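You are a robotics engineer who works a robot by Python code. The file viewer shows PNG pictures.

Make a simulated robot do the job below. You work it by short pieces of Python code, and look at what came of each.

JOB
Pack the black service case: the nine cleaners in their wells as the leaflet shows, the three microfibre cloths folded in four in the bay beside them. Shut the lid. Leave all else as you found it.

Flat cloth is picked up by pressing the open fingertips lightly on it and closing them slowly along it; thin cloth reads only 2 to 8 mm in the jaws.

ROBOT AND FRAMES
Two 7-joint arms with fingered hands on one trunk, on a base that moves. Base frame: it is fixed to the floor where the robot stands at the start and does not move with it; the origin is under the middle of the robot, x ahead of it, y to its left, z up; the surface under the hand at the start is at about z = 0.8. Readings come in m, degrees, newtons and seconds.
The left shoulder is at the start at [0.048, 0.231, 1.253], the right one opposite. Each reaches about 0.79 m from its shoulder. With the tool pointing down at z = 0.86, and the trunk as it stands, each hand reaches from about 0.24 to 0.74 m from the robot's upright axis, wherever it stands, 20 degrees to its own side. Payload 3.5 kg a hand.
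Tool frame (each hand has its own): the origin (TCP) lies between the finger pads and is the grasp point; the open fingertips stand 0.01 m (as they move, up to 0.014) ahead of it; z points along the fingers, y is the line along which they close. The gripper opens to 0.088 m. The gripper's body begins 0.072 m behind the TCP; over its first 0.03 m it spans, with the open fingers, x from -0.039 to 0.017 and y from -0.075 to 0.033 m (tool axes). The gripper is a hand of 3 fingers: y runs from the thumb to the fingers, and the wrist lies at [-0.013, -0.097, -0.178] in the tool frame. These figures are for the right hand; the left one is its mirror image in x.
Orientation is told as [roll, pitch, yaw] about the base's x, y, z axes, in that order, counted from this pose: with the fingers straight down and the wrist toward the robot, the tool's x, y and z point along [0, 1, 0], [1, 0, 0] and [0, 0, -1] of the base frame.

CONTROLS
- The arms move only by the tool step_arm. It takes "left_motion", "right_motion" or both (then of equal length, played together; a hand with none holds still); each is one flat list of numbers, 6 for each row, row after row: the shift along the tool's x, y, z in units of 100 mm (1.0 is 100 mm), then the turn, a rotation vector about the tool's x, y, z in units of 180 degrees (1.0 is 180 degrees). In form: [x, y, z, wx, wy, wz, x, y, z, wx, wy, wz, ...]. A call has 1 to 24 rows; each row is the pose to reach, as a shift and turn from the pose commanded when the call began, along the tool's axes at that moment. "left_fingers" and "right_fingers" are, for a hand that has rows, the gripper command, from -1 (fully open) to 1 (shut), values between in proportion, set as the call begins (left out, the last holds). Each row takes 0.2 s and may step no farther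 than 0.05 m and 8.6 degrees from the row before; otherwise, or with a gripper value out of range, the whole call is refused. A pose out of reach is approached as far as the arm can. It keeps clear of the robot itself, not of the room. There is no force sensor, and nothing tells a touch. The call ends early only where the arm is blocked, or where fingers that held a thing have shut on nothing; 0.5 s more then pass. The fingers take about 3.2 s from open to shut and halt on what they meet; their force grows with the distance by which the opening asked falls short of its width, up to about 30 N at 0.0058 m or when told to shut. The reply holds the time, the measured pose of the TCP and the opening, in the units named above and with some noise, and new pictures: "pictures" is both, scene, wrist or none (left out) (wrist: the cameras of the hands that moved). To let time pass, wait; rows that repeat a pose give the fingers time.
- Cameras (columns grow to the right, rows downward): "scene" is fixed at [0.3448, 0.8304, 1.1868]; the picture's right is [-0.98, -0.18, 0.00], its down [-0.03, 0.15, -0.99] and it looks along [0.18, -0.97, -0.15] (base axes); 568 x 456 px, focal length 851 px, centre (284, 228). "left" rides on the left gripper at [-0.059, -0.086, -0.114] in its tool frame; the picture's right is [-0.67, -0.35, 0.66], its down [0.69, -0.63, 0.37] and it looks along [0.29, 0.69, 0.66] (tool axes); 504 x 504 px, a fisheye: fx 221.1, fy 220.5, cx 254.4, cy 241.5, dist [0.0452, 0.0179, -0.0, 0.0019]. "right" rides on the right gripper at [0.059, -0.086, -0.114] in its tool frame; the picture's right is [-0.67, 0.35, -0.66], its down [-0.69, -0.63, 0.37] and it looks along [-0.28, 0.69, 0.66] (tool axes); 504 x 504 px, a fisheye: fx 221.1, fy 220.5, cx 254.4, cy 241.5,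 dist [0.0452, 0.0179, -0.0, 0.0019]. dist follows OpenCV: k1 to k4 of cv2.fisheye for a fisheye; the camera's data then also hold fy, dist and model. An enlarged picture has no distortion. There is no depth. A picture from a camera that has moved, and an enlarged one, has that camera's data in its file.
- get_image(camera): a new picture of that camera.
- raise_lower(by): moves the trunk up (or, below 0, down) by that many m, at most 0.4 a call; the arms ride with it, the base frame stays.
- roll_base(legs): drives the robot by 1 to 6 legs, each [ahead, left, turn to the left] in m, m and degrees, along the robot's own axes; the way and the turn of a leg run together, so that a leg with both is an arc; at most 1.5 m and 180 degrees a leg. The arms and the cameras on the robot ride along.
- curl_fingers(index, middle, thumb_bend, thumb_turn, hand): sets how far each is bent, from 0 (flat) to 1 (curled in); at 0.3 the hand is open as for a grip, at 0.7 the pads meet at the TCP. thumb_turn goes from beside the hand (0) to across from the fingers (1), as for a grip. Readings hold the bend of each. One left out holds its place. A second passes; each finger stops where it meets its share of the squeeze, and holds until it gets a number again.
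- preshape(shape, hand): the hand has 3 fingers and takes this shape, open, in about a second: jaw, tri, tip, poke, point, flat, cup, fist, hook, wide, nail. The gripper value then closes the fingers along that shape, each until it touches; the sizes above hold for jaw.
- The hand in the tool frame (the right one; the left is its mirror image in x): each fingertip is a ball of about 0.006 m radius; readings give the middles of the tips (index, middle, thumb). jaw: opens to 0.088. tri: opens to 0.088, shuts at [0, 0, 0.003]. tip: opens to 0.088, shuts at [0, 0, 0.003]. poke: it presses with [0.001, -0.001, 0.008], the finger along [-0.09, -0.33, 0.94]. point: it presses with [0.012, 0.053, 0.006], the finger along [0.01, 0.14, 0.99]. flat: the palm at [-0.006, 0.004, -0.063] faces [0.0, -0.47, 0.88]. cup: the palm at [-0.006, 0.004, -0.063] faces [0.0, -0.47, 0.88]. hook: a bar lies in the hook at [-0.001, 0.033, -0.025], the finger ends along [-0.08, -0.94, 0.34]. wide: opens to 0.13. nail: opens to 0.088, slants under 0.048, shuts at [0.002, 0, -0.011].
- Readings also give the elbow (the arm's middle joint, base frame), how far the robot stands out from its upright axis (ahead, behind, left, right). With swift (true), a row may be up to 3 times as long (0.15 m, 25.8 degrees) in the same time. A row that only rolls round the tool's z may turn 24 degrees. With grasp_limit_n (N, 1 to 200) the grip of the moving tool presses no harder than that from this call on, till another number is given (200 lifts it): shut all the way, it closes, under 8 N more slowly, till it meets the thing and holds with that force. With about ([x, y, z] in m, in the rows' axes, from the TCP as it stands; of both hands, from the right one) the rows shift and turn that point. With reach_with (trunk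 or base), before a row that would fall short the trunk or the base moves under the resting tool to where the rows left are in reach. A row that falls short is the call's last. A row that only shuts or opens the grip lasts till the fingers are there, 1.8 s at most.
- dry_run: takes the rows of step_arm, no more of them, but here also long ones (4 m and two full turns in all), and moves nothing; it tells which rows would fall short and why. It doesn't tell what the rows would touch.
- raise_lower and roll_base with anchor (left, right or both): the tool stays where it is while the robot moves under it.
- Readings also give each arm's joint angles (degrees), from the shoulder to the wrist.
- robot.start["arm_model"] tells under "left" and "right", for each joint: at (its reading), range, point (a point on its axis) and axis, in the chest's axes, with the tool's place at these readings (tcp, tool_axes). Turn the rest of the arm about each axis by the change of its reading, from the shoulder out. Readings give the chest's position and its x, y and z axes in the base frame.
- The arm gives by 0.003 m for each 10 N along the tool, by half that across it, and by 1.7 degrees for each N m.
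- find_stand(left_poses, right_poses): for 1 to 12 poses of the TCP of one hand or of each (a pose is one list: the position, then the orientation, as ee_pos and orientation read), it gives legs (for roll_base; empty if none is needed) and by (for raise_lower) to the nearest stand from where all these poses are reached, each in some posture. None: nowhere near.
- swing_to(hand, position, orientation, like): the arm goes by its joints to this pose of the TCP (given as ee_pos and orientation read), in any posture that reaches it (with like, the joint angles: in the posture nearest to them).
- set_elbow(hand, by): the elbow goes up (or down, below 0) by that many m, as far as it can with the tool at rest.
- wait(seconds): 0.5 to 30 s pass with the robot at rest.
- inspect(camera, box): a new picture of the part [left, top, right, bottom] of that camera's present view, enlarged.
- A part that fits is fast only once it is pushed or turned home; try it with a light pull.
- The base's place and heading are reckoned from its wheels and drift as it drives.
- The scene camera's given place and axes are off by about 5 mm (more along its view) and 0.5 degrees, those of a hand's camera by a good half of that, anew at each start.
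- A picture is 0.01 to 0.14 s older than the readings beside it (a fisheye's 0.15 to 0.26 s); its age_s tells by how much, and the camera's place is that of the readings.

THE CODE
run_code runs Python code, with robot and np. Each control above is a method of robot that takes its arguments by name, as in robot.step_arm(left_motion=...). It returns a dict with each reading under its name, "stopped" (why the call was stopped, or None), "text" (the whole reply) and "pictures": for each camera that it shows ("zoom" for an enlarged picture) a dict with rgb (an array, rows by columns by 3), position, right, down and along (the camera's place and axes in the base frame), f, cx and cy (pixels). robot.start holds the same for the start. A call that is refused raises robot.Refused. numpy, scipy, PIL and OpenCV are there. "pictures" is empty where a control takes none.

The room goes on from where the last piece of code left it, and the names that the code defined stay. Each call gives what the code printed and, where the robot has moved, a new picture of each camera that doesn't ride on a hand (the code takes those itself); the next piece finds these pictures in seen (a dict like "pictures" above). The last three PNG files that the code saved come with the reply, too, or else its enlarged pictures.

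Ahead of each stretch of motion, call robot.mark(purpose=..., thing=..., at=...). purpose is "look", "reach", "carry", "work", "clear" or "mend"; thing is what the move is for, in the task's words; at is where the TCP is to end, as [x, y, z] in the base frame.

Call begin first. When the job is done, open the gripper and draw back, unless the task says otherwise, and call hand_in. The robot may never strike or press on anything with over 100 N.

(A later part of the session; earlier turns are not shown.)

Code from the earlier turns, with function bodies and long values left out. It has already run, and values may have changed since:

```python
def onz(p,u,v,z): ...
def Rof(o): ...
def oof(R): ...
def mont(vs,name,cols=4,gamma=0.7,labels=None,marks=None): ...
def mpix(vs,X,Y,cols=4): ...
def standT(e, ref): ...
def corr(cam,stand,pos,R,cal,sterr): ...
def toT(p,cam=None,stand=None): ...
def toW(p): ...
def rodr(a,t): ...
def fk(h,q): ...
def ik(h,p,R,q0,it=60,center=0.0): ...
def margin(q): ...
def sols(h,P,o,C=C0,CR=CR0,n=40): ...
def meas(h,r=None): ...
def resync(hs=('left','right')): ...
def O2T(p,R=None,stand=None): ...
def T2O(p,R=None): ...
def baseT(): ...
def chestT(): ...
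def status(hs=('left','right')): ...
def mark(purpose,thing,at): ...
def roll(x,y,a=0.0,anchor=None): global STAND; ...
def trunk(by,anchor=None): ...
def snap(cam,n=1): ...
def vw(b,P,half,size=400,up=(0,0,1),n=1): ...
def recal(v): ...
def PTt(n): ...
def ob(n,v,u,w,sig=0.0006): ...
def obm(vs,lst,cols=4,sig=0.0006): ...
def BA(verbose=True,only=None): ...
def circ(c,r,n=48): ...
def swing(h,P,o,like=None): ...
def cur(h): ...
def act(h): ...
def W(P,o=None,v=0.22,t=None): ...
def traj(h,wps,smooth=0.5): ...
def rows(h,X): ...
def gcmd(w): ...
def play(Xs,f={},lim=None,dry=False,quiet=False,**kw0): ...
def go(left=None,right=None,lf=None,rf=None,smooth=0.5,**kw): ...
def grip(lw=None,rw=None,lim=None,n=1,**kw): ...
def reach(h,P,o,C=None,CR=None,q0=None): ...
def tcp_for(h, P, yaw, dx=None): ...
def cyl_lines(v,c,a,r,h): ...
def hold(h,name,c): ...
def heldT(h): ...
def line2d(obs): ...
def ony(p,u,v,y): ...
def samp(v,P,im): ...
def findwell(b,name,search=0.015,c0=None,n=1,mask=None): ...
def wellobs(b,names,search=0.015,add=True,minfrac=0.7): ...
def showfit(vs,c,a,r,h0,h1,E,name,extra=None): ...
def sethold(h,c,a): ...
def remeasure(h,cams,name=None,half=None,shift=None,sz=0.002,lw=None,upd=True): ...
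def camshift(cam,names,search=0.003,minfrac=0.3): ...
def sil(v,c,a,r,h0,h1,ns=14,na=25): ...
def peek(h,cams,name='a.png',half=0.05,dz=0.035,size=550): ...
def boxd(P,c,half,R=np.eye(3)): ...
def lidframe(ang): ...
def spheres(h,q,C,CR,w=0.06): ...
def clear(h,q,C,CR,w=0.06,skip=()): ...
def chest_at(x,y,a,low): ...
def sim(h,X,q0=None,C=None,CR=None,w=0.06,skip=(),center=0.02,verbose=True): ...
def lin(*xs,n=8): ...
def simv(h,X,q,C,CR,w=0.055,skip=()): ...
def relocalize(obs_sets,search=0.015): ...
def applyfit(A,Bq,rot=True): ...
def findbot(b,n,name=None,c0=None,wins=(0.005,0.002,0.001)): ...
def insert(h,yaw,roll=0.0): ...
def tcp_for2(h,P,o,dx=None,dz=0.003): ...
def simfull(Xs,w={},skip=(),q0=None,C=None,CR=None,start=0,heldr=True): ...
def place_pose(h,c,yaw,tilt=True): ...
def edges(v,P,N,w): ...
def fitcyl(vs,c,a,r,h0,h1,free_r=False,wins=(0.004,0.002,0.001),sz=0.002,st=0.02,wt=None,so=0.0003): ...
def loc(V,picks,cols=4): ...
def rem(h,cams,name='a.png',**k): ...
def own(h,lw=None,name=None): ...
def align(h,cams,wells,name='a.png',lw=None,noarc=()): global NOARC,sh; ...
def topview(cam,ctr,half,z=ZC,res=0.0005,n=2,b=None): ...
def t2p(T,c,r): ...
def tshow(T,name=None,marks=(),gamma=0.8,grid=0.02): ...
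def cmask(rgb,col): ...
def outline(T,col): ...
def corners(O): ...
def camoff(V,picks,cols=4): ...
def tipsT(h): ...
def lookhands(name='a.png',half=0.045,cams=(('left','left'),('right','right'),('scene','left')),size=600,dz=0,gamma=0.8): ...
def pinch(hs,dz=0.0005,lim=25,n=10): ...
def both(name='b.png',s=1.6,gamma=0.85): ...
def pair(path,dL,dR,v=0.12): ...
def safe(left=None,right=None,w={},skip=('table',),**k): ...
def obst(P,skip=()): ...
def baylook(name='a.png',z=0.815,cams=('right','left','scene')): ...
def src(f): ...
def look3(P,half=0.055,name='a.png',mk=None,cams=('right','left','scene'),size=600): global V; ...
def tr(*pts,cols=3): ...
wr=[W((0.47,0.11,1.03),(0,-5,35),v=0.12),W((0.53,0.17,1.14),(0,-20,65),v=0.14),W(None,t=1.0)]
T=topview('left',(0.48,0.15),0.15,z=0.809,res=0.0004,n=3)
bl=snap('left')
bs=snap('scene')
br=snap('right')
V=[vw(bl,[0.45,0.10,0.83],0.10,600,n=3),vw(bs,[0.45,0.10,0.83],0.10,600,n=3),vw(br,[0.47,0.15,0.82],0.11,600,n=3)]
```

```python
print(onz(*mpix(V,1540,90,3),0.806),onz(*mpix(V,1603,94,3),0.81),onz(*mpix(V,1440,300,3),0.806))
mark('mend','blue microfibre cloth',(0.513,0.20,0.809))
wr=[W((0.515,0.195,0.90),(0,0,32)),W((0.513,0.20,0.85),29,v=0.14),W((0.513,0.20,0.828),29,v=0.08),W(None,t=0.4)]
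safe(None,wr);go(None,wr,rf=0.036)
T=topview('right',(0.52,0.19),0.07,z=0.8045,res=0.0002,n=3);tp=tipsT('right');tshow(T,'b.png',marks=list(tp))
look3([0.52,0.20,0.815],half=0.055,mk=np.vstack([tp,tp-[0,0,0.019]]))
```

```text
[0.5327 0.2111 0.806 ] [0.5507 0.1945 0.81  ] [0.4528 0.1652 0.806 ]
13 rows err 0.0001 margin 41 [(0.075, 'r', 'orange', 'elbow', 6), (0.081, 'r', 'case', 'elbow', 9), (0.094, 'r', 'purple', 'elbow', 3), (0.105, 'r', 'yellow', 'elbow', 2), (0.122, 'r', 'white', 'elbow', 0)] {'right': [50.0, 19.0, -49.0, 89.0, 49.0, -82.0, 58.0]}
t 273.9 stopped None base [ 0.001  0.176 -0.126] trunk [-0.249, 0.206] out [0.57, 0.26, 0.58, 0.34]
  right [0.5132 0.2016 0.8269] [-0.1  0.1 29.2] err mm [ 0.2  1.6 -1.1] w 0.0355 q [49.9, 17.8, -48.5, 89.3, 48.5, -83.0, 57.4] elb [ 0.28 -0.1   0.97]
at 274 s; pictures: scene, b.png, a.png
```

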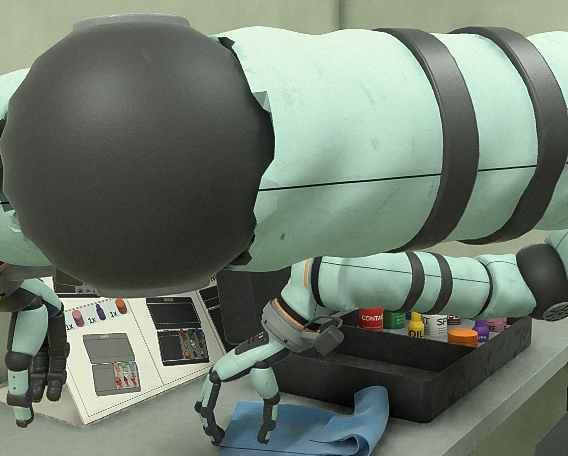

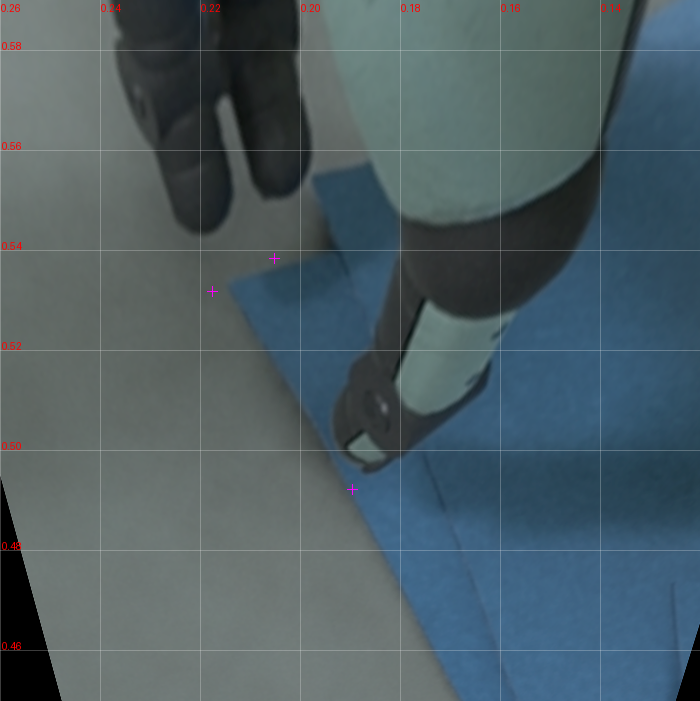

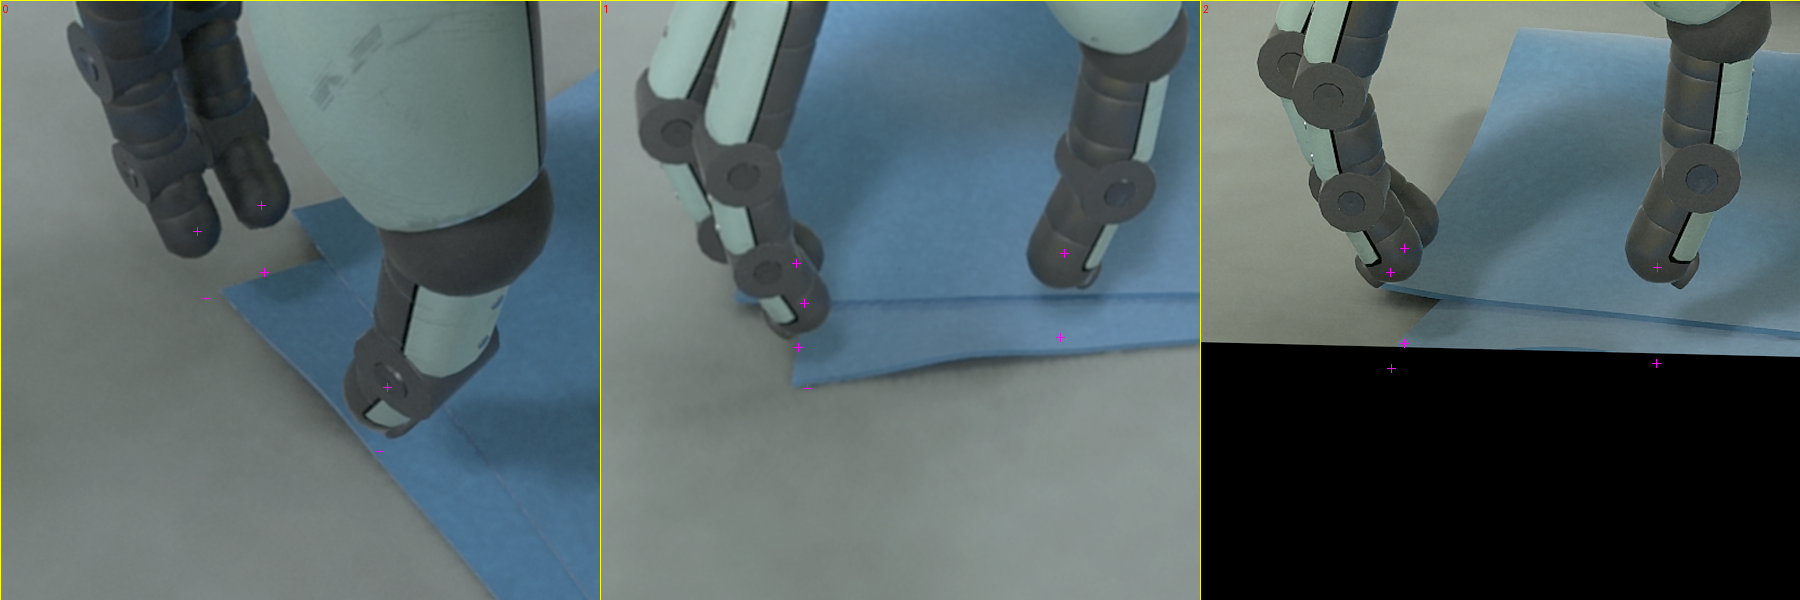

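```python
go(None,[W((0.5095,0.194,0.817),30,v=0.05),W((0.5095,0.194,0.8095),30,v=0.02),W(None,t=0.2)],rf=0.032)
look3([0.51,0.195,0.812],half=0.045,name='b.png',cams=('right','left'))
```

```text
t 275.7 stopped None base [ 0.001  0.176 -0.126] trunk [-0.249, 0.206] out [0.57, 0.26, 0.58, 0.35]
  right [0.5098 0.1954 0.8107] [-0.1  0.  29.8] err mm [0.3 1.4 1.2] w 0.0324 q [48.2, 18.5, -49.3, 88.8, 46.9, -79.9, 55.6] elb [ 0.27 -0.1   0.96]
at 276 s; pictures: scene, b.png
```

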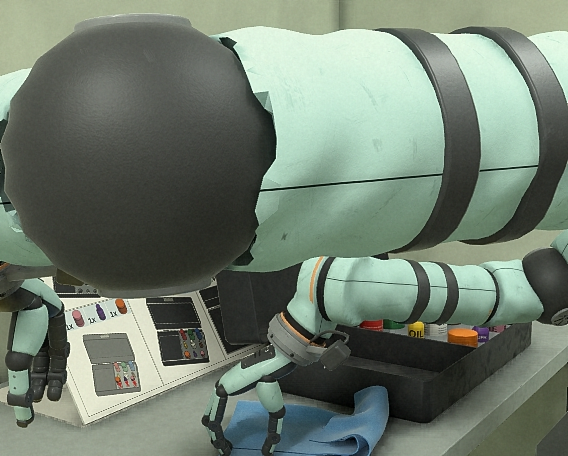

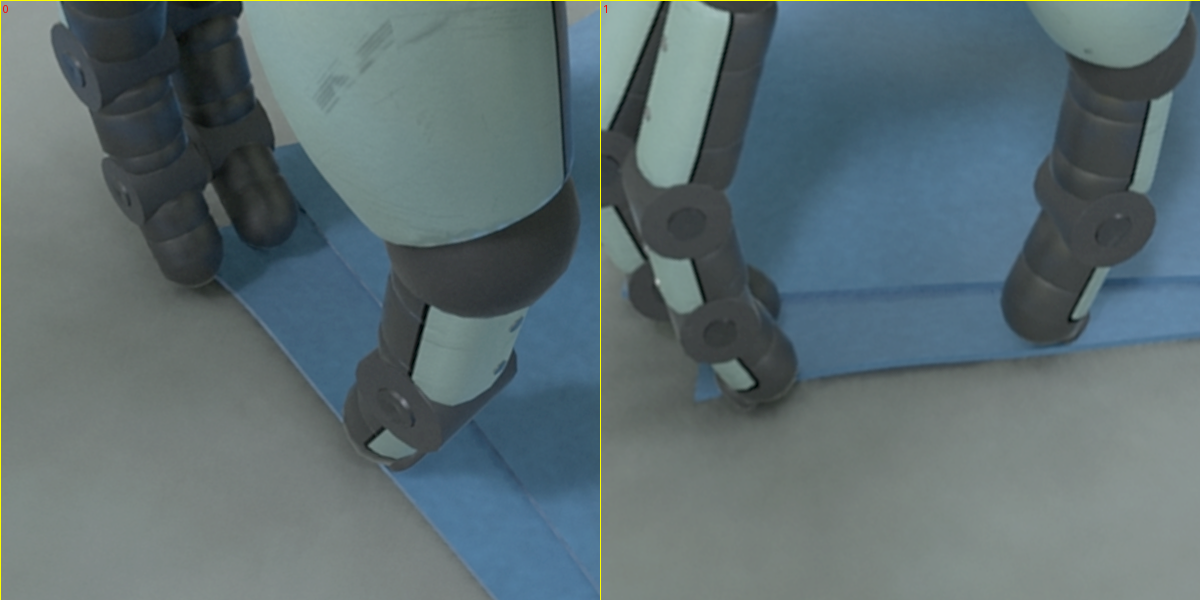

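```python
go(None,[W((0.5095,0.194,0.8135),30,v=0.02),W((0.5105,0.1905,0.8135),30,v=0.02),W((0.5105,0.1905,0.8092),30,v=0.02),W(None,t=0.2)],smooth=0.2,quiet=True)
pinch(['right'])
look3([0.51,0.195,0.812],half=0.045,name='b.png',cams=('right','left'))
go(None,[W((0.5105,0.192,0.87),30,v=0.08),W(None,t=0.3)])
look3([0.50,0.16,0.835],half=0.11)
```

```text
t 280.7 stopped None base [ 0.001  0.176 -0.126] trunk [-0.249, 0.206] out [0.55, 0.26, 0.58, 0.35]
  right [0.5107 0.1918 0.8104] [-0.2  0.1 29.8] err mm [0.2 1.3 0.7] w 0.0 q [48.1, 18.9, -49.1, 89.0, 47.1, -79.7, 55.2] elb [ 0.27 -0.11  0.96]
[[[0.0043, -0.0033, 0.0014], [-0.0097, 0.0022, 0.003], [-0.0012, -0.0023, 0.0007]]]
t 282.6 stopped None base [ 0.001  0.176 -0.126] trunk [-0.249, 0.206] out [0.55, 0.26, 0.58, 0.35]
  right [0.5108 0.1933 0.8692] [ 0.   0.1 29.7] err mm [ 0.3  1.3 -0.8] w 0.0 q [51.7, 19.8, -45.3, 95.1, 54.8, -91.0, 59.7] elb [ 0.29 -0.11  0.98]
at 283 s; pictures: scene, b.png, a.png
```

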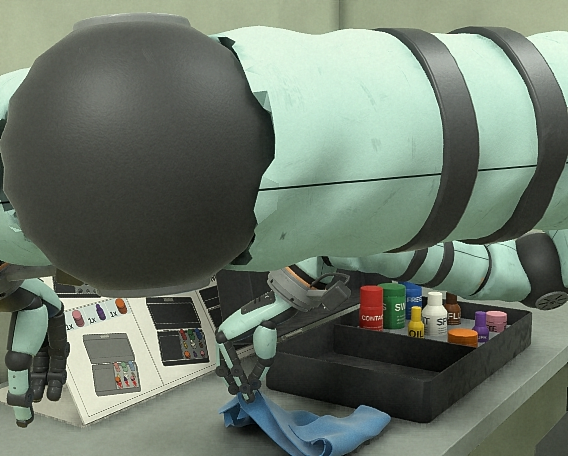

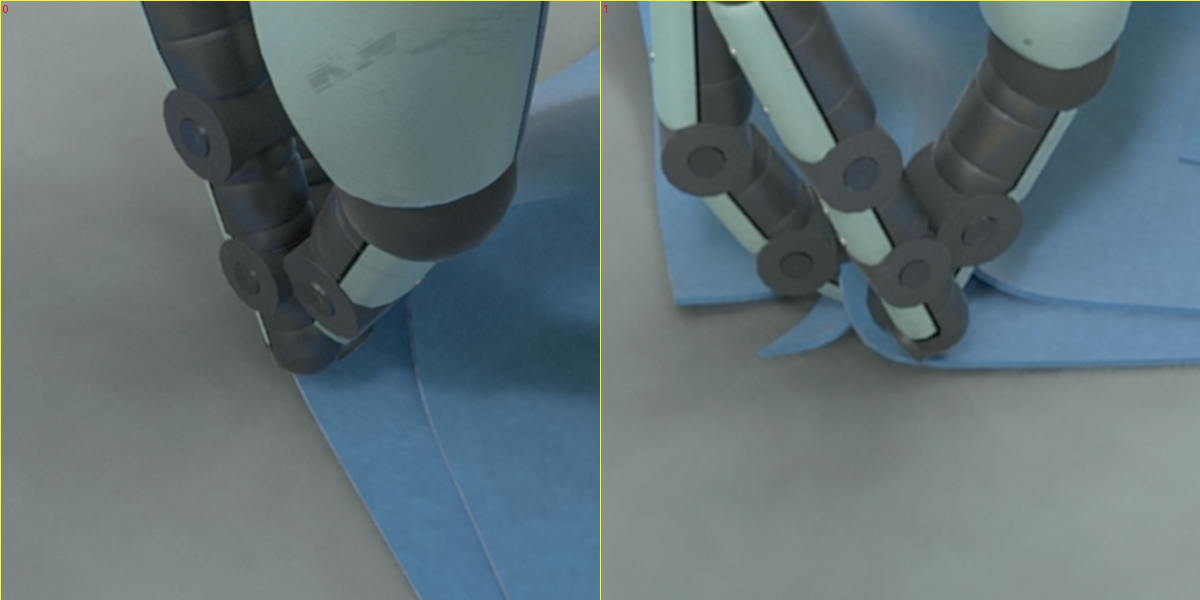

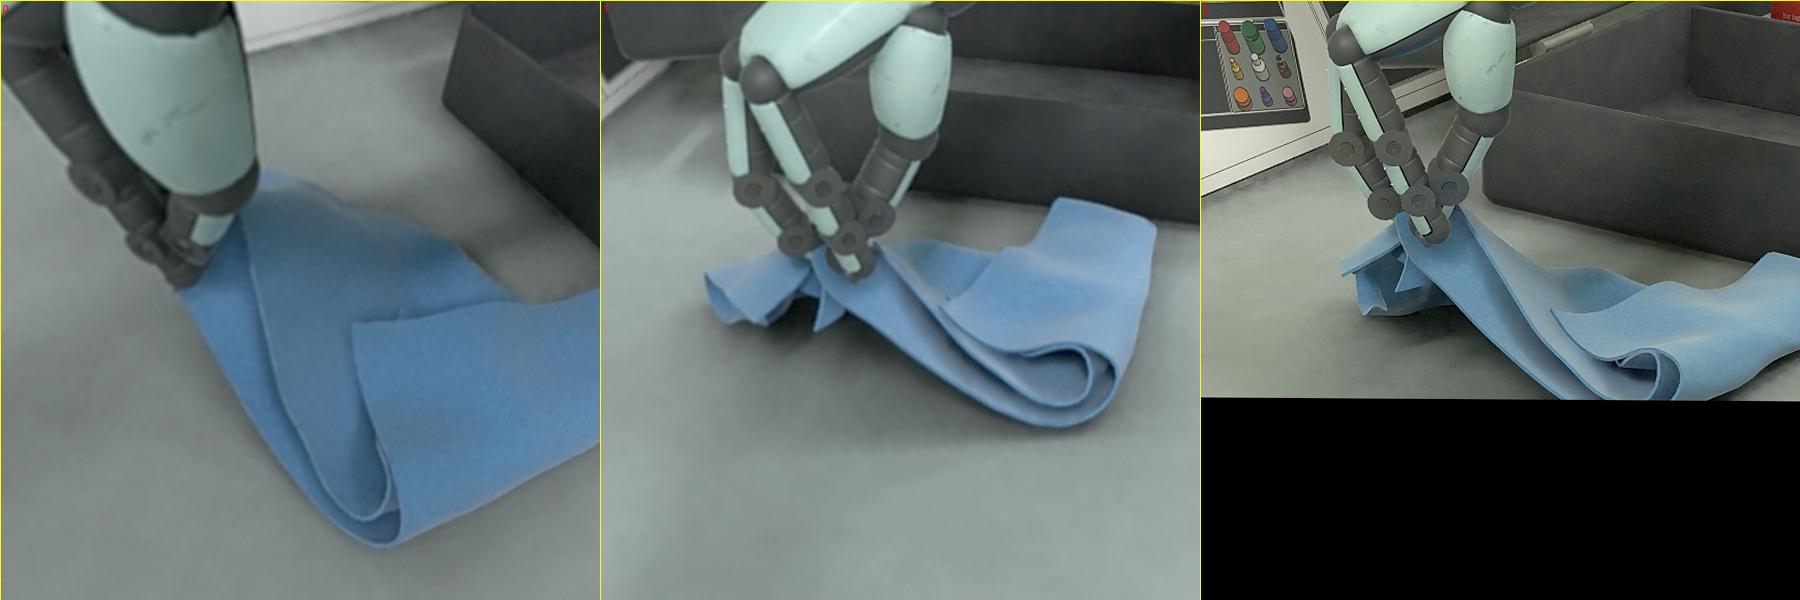

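```python
mark('mend','blue microfibre cloth',(0.50,0.17,1.17))
wr=[W((0.50,0.18,1.02),(0,0,30),v=0.16),W((0.50,0.17,1.17),(0,-10,35),v=0.16),W(None,t=0.8)]
safe(None,wr);go(None,wr)
look3([0.50,0.17,1.0],half=0.2,cams=('right','left','scene'))
both('b.png')
```

```text
16 rows err 0.0001 margin 36 [(0.073, 'r', 'orange', 'elbow', 2), (0.085, 'r', 'case', 'elbow', 0), (0.11, 'r', 'purple', 'elbow', 5), (0.112, 'r', 'yellow', 'elbow', 6), (0.137, 'r', 'white', 'elbow', 7)] {'right': [78.0, 29.0, -26.0, 107.0, 94.0, -121.0, 75.0]}
t 285.8 stopped None base [ 0.001  0.176 -0.126] trunk [-0.249, 0.206] out [0.54, 0.26, 0.58, 0.36]
  right [0.5007 0.1725 1.1696] [-0.  -9.8 35.1] err mm [ 0.7  2.5 -0.4] w 0.0 q [79.2, 29.7, -27.5, 106.4, 94.4, -119.8, 75.0] elb [ 0.35 -0.12  1.14]
at 287 s; pictures: scene, a.png, b.png
```

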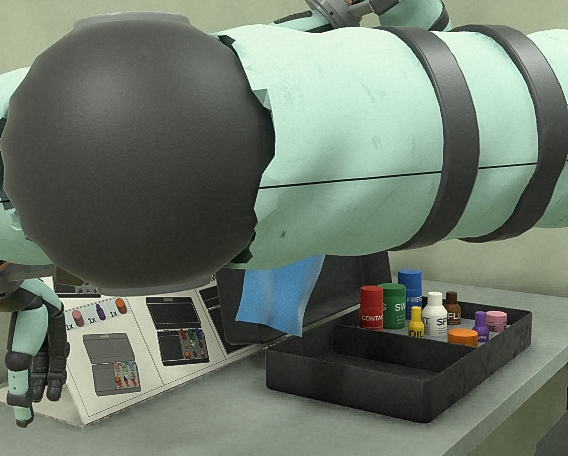

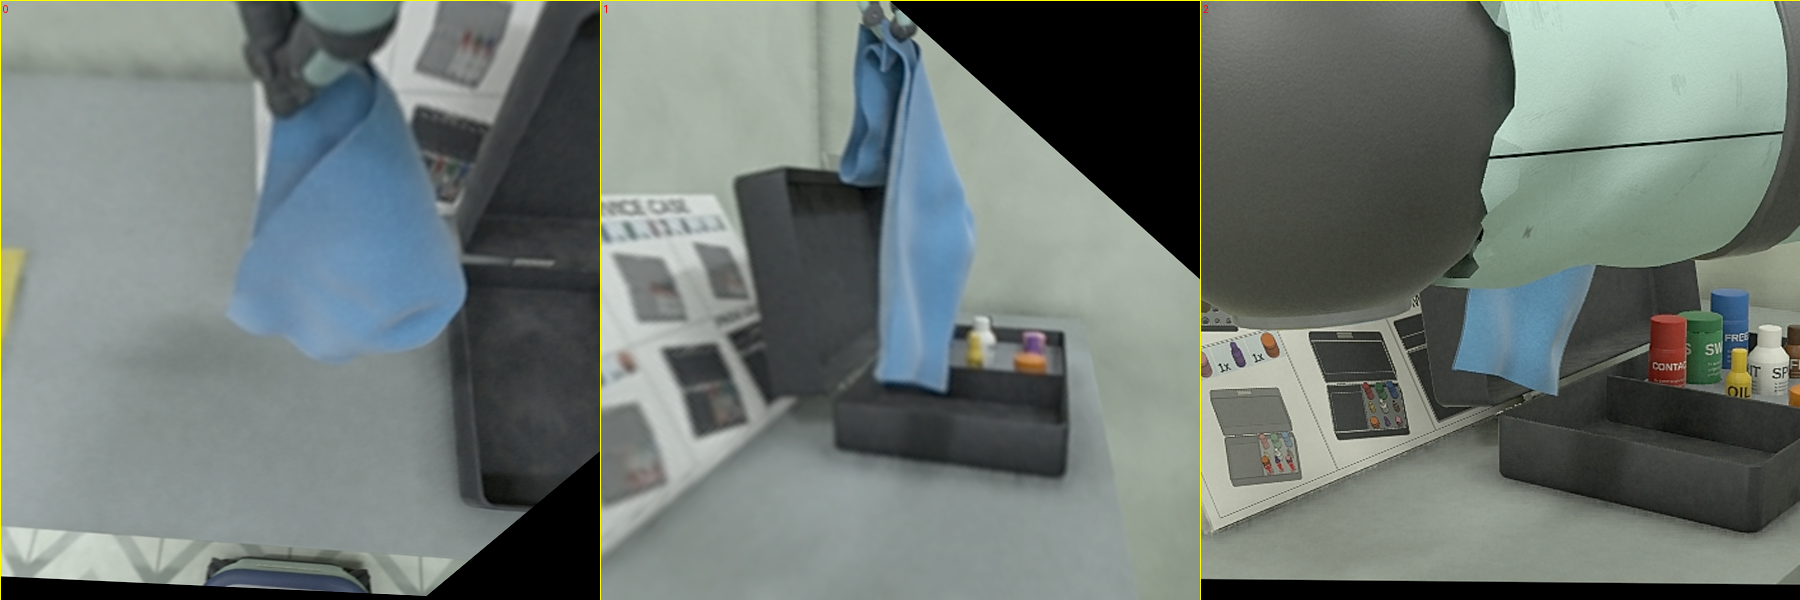

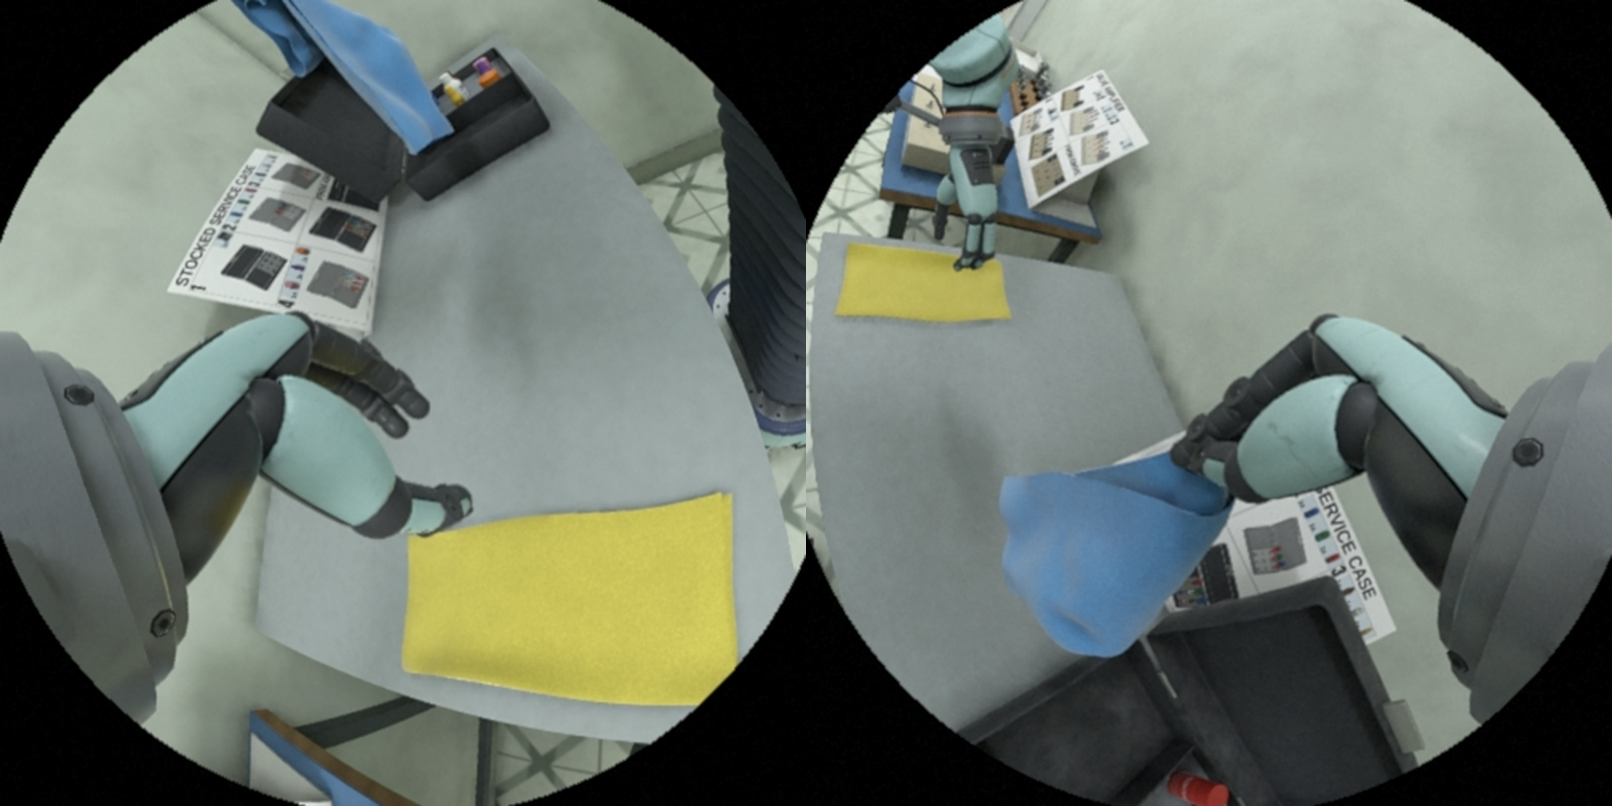

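```python
bl=snap('left');bs=snap('scene');br=snap('right');P=act('right')[:3]
V=[vw(br,P+[0,-0.005,-0.01],0.035,600,n=2),vw(bl,P+[0,0,-0.04],0.06,600,n=2),vw(bl,[0.49,0.17,0.95],0.08,600,n=2),vw(bs,[0.49,0.17,0.94],0.07,600,n=2),vw(bl,[0.49,0.17,1.04],0.14,600,n=2)]
mont(V,'a.png',cols=3)
```

```text
at 287 s; pictures: a.png
```

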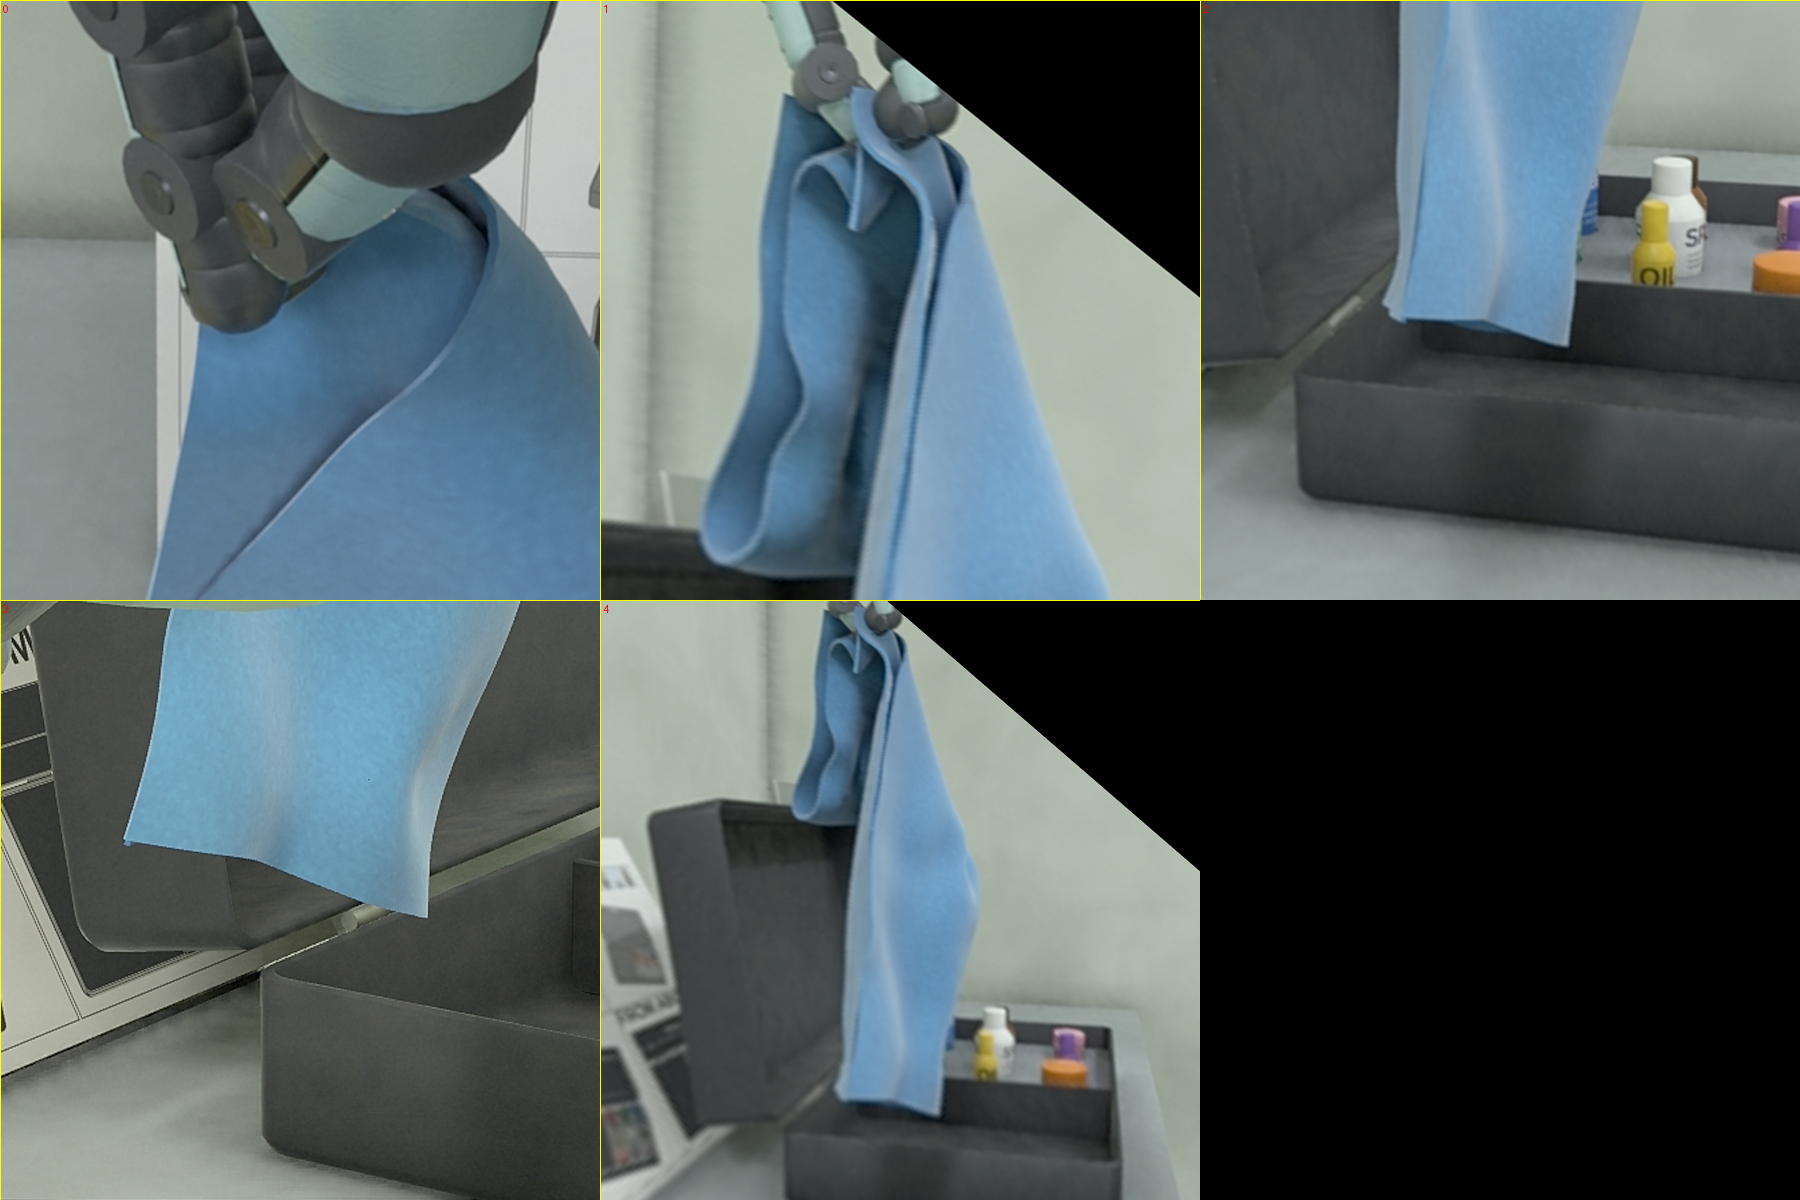

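```python
P2,r=tr((1400,320),(126,842));print(P2.round(4),r)
print(tr((1568,344),(428,916)),tr((1488,320),(258,859)))
print(act('right'),act('left'))
for o in ([0,0,-60],[0,-30,-60],[-30,0,-45],[-45,0,-45],[-60,0,-45],[-45,0,-30],[-60,0,-30],[-60,0,-60],[-45,0,-60]):
    print(o,'z',Rof(o)[:,2].round(2),'y',Rof(o)[:,1].round(2));sim('left',lin(cur('left'),[0.52,0.30,0.96,*o],[0.51,0.19,0.94,*o]),skip=('table',))
```

```text
[0.5007 0.2236 0.9627] [0.0016, 0.0016]
(array([0.4782, 0.1334, 0.9277]), [0.0016, 0.0016]) (array([0.4879, 0.1907, 0.9531]), [0.0017, 0.0017])
[ 0.5007  0.1725  1.1696 -0.     -9.8    35.074 ] [  0.4904   0.4917   0.9594   0.      -0.2    -60.126 ]
[0, 0, -60] z [ 0.  0. -1.] y [ 0.5  -0.87  0.  ]
left q [ 75.  43. -66.  96.  90. -63.  26.] err 0.0 margin 36 elbow [0.34 0.53 1.12] [(0.16, 'case', 'fing', [0.51, 0.19, 0.94]), (0.164, 'lid', 'fing', [0.51, 0.19, 0.94]), (0.211, 'leaflet', 'fing', [0.51, 0.21, 0.94])]
[0, -30, -60] z [ 0.25 -0.43 -0.87] y [ 0.43 -0.75  0.5 ]
left q [ 53.  47. -53. 105.  69. -31.  11.] err 0.0 margin 36 elbow [0.27 0.58 1.04] [(0.172, 'case', 'fing', [0.51, 0.19, 0.94]), (0.179, 'lid', 'fing', [0.51, 0.19, 0.94]), (0.222, 'leaflet', 'fing', [0.51, 0.21, 0.94])]
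[-30, 0, -45] z [-0.35 -0.35 -0.87] y [ 0.71 -0.71 -0.  ]
left q [ 72.  45. -66.  87. 115. -52.  24.] err 0.0 margin 35 elbow [0.33 0.55 1.11] [(0.165, 'case', 'fing', [0.51, 0.19, 0.94]), (0.168, 'lid', 'fing', [0.51, 0.19, 0.94]), (0.2, 'leaflet', 'fing', [0.51, 0.21, 0.94])]
[-45, 0, -45] z [-0.5  -0.5  -0.71] y [ 0.71 -0.71  0.  ]
left q [ 68.  42. -63.  78. 136. -56.  12.] err 0.0 margin 16 elbow [0.32 0.54 1.09] [(0.165, 'case', 'fing', [0.51, 0.19, 0.94]), (0.17, 'lid', 'fing', [0.51, 0.19, 0.94]), (0.193, 'leaflet', 'fing', [0.51, 0.22, 0.95])]
[-60, 0, -45] z [-0.61 -0.61 -0.5 ] y [ 0.71 -0.71  0.  ]
left q [ 65.  38. -61.  68. 154. -64.   5.] err 0.0 margin 0 elbow [0.32 0.53 1.07] [(0.165, 'case', 'fing', [0.51, 0.19, 0.94]), (0.172, 'lid', 'fing', [0.51, 0.19, 0.94]), (0.184, 'leaflet', 'knuck', [0.51, 0.21, 0.94])]
[-45, 0, -30] z [-0.35 -0.61 -0.71] y [ 0.87 -0.5  -0.  ]
left q [ 68.  49. -68.  91. 114. -36.  33.] err 0.0 margin 31 elbow [0.31 0.57 1.1 ] [(0.171, 'case', 'fing', [0.51, 0.19, 0.94]), (0.176, 'lid', 'fing', [0.51, 0.19, 0.94]), (0.191, 'leaflet', 'fing', [0.51, 0.19, 0.94])]
[-60, 0, -30] z [-0.43 -0.75 -0.5 ] y [ 0.87 -0.5   0.  ]
left q [ 61.  46. -62.  84. 138. -38.  14.] err 0.0 margin 13 elbow [0.3  0.57 1.07] [(0.171, 'case', 'fing', [0.51, 0.19, 0.94]), (0.176, 'lid', 'fing', [0.51, 0.19, 0.94]), (0.185, 'leaflet', 'fing', [0.51, 0.19, 0.94])]
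[-60, 0, -60] z [-0.75 -0.43 -0.5 ] y [ 0.5  -0.87  0.  ]
left q [ 67.  24. -46.  45. 153. -97.   9.] err 0.0002 margin 0 elbow [0.34 0.46 1.06] [(0.16, 'case', 'fing', [0.51, 0.19, 0.94]), (0.162, 'lid', 'fing', [0.51, 0.19, 0.94]), (0.17, 'leaflet', 'flange', [0.51, 0.19, 0.94])]
[-45, 0, -60] z [-0.61 -0.35 -0.71] y [ 0.5  -0.87  0.  ]
left q [ 72.  34. -63.  61. 150. -77.   1.] err 0.0 margin 5 elbow [0.34 0.5  1.09] [(0.16, 'case', 'fing', [0.51, 0.19, 0.94]), (0.162, 'lid', 'fing', [0.51, 0.19, 0.94]), (0.193, 'leaflet', 'palm', [0.51, 0.21, 0.94])]
at 287 s; pictures: none, as the robot has not moved
```

```python
oL=(-52,0,-22);zL=Rof(oL)[:,2];G=np.array([0.495,0.2035,0.975]);print(zL)
wl=[W(G-0.13*zL+[0,0.03,-0.03],(-35,0,-35),v=0.2),W(G-0.055*zL,oL,v=0.15),W(None,t=0.4)]
safe(wl,None);safe(wl+[W(G,oL)],None)
```

```text
[-0.2952 -0.7306 -0.6157]
13 rows err 0.0002 margin 30 [(0.127, 'arms', 'cam', 'fing', 12), (0.232, 'l', 'leaflet', 'fing', 8), (0.239, 'l', 'lid', 'fing', 10), (0.26, 'l', 'case', 'fing', 10), (0.371, 'l', 'wallB', 'knuck', 6)] {'left': [67.0, 62.0, -62.0, 101.0, 119.0, -34.0, 39.0]}
14 rows err 0.0002 margin 30 [(0.119, 'arms', 'cam', 'fing', 12), (0.208, 'l', 'case', 'fing', 13), (0.209, 'l', 'lid', 'fing', 13), (0.228, 'l', 'leaflet', 'fing', 12), (0.371, 'l', 'wallB', 'knuck', 6)] {'left': [68.0, 57.0, -70.0, 102.0, 105.0, -26.0, 48.0]}
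at 287 s; pictures: none, as the robot has not moved
```

```python
mark('mend','blue microfibre cloth',G)
go(wl,None,lf=0.045)
tp=tipsT('left');print(tp.round(4))
look3(G+[0,0.02,0],half=0.07,mk=np.vstack([tp,G,P2]),cams=('left','right','scene'))
```

```text
t 289.6 stopped None base [ 0.001  0.176 -0.126] trunk [-0.249, 0.206] out [0.58, 0.26, 0.52, 0.36]
  left [0.5116 0.2452 1.0086] [-52.    0.1 -22. ] err mm [ 0.3  1.5 -0.3] w 0.0441 q [66.4, 62.5, -62.1, 101.2, 120.0, -34.4, 38.8] elb [0.28 0.62 1.14]
[[0.5353 0.2301 1.0104]
 [0.5388 0.2379 0.9993]
 [0.4837 0.2548 1.0074]]
at 290 s; pictures: scene, a.png
```

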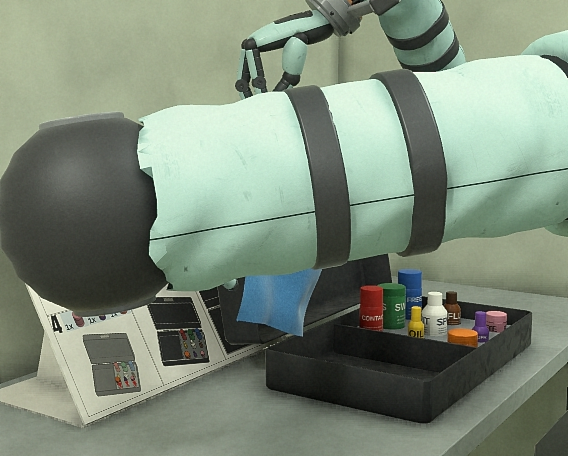

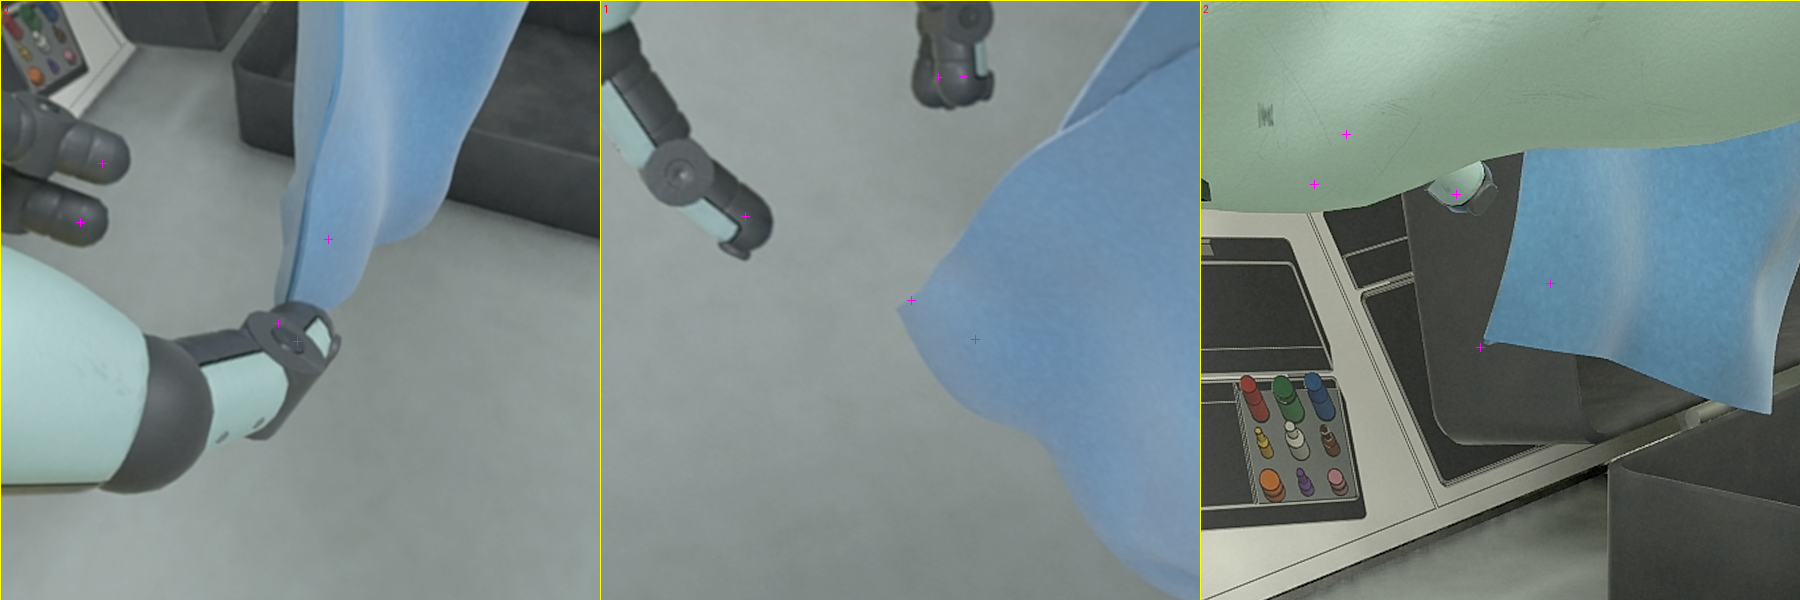

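```python
go([W(G+[0,-0.003,0.002],oL,v=0.08)],None,quiet=True)
pinch(['left'],dz=0,n=1)
look3(G+[0,0.0,0],half=0.06,cams=('left','right','scene'))
```

```text
t 293.7 stopped None base [ 0.001  0.176 -0.126] trunk [-0.249, 0.206] out [0.56, 0.26, 0.49, 0.36]
  left [0.4953 0.2019 0.9767] [-52.    0.1 -22.1] err mm [ 0.3  1.4 -0.3] w 0.0 q [69.5, 58.0, -70.8, 103.3, 105.5, -24.8, 48.2] elb [0.29 0.6  1.13]
[[[-0.0048, 0.003, 0.0042], [0.0095, -0.0021, 0.0042], [-0.0009, -0.0087, 0.0026]]]
at 294 s; pictures: scene, a.png
```

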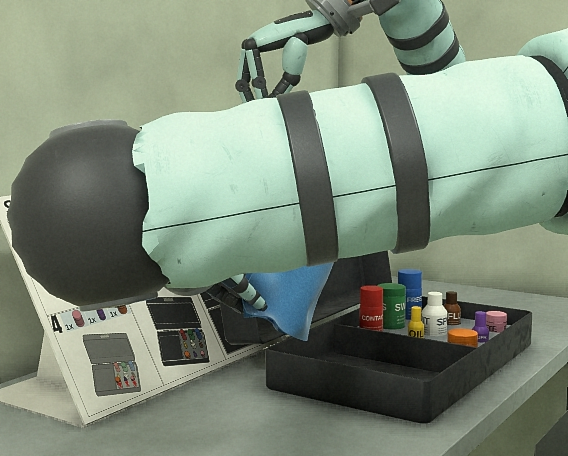

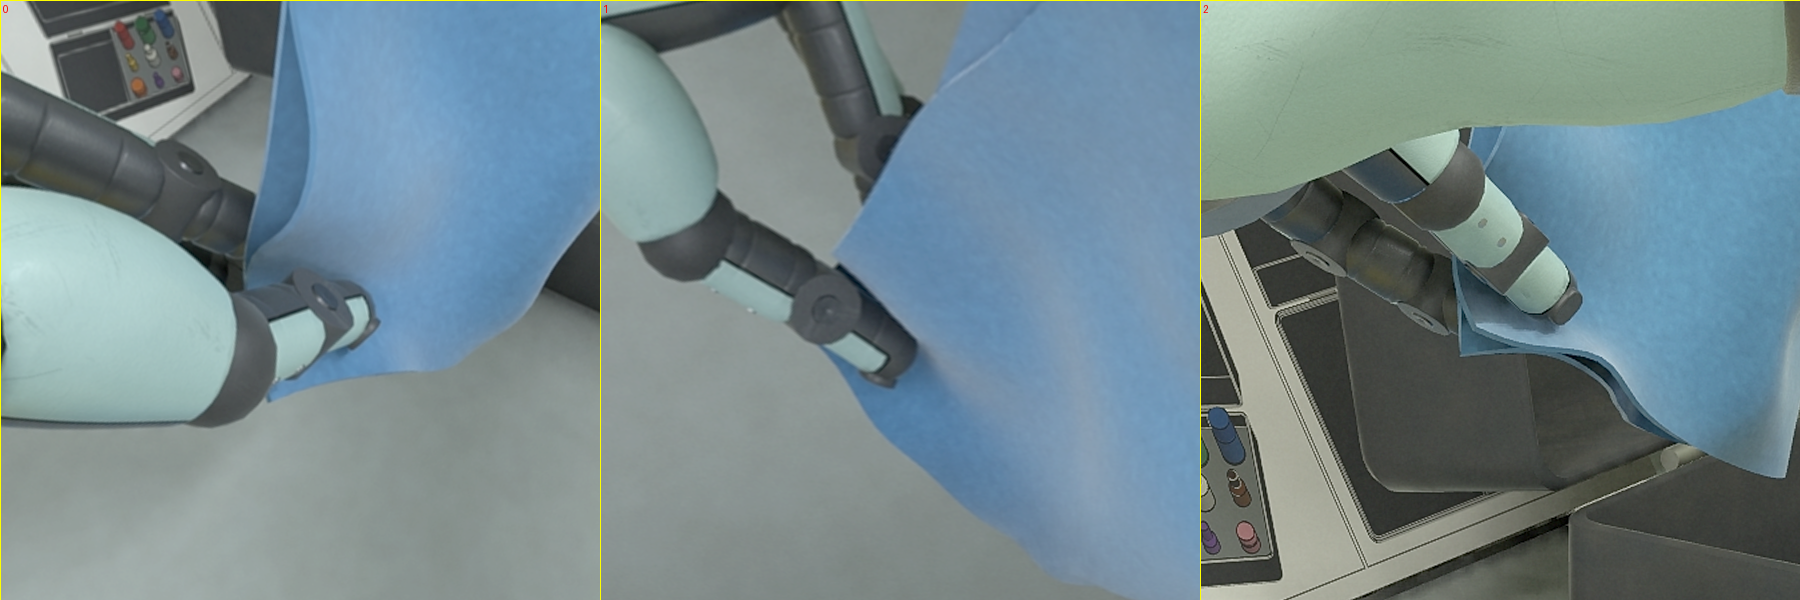

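```python
def arc(c0,c1,a0,a1,d0,d1,oL0,oL1,oR0,oR1,n=6,T=2.4,dx=0):
    wl=[];wr=[]
    for s in np.linspace(0,1,n+1)[1:]:
        c=np.array(c0)*(1-s)+np.array(c1)*s;a=np.radians(a0+(a1-a0)*s);d=(d0+(d1-d0)*s)/2*np.array([dx,np.cos(a),np.sin(a)])
        wl.append(W(c+d,np.array(oL0)*(1-s)+np.array(oL1)*s,v=1,t=T/n));wr.append(W(c-d,np.array(oR0)*(1-s)+np.array(oR1)*s,v=1,t=T/n))
    return wl,wr
L=cur('left');R=cur('right');d=L[:3]-R[:3];a0=np.degrees(np.arctan2(d[2],d[1]));print(a0,np.linalg.norm(d))
wl,wr=arc((L[:3]+R[:3])/2,(0.52,0.235,1.05),a0,0,np.linalg.norm(d),0.198,L[3:],(0,0,-15),R[3:],(0,0,5))
safe(wl,wr)
```

```text
-81.01975122477702 0.19545907500036927
14 rows err 0.0002 margin 30 [(0.068, 'arms', 'cam', 'cam', 13), (0.137, 'r', 'white', 'elbow', 13), (0.145, 'r', 'yellow', 'elbow', 13), (0.147, 'r', 'red', 'elbow', 7), (0.151, 'r', 'lid', 'fing', 13)] {'left': [99.0, 70.0, -84.0, 114.0, 90.0, -70.0, 79.0], 'right': [73.0, 32.0, -42.0, 105.0, 88.0, -128.0, 106.0]}
at 294 s; pictures: none, as the robot has not moved
```

```python
mark('mend','blue microfibre cloth',(0.52,0.334,1.05))
go(wl+[W(None,t=0.3)],wr+[W(None,t=0.3)])
look3([0.52,0.235,1.0],half=0.16,cams=('left','right','scene'));both('b.png')
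```

```text
t 297.5 stopped None base [ 0.001  0.176 -0.126] trunk [-0.249, 0.206] out [0.56, 0.26, 0.51, 0.37]
  left [0.5203 0.3336 1.05  ] [  0.    0.1 -14.8] err mm [ 0.3 -0.4  0. ] w 0.0 q [98.0, 70.0, -82.4, 114.5, 90.2, -71.0, 79.6] elb [0.28 0.61 1.26]
  right [0.5201 0.1394 1.0495] [0.2 0.1 5.1] err mm [ 0.1  3.4 -0.5] w 0.0 q [73.7, 31.3, -42.6, 105.0, 87.8, -128.2, 107.3] elb [ 0.34 -0.13  1.1 ]
at 298 s; pictures: scene, a.png, b.png
```

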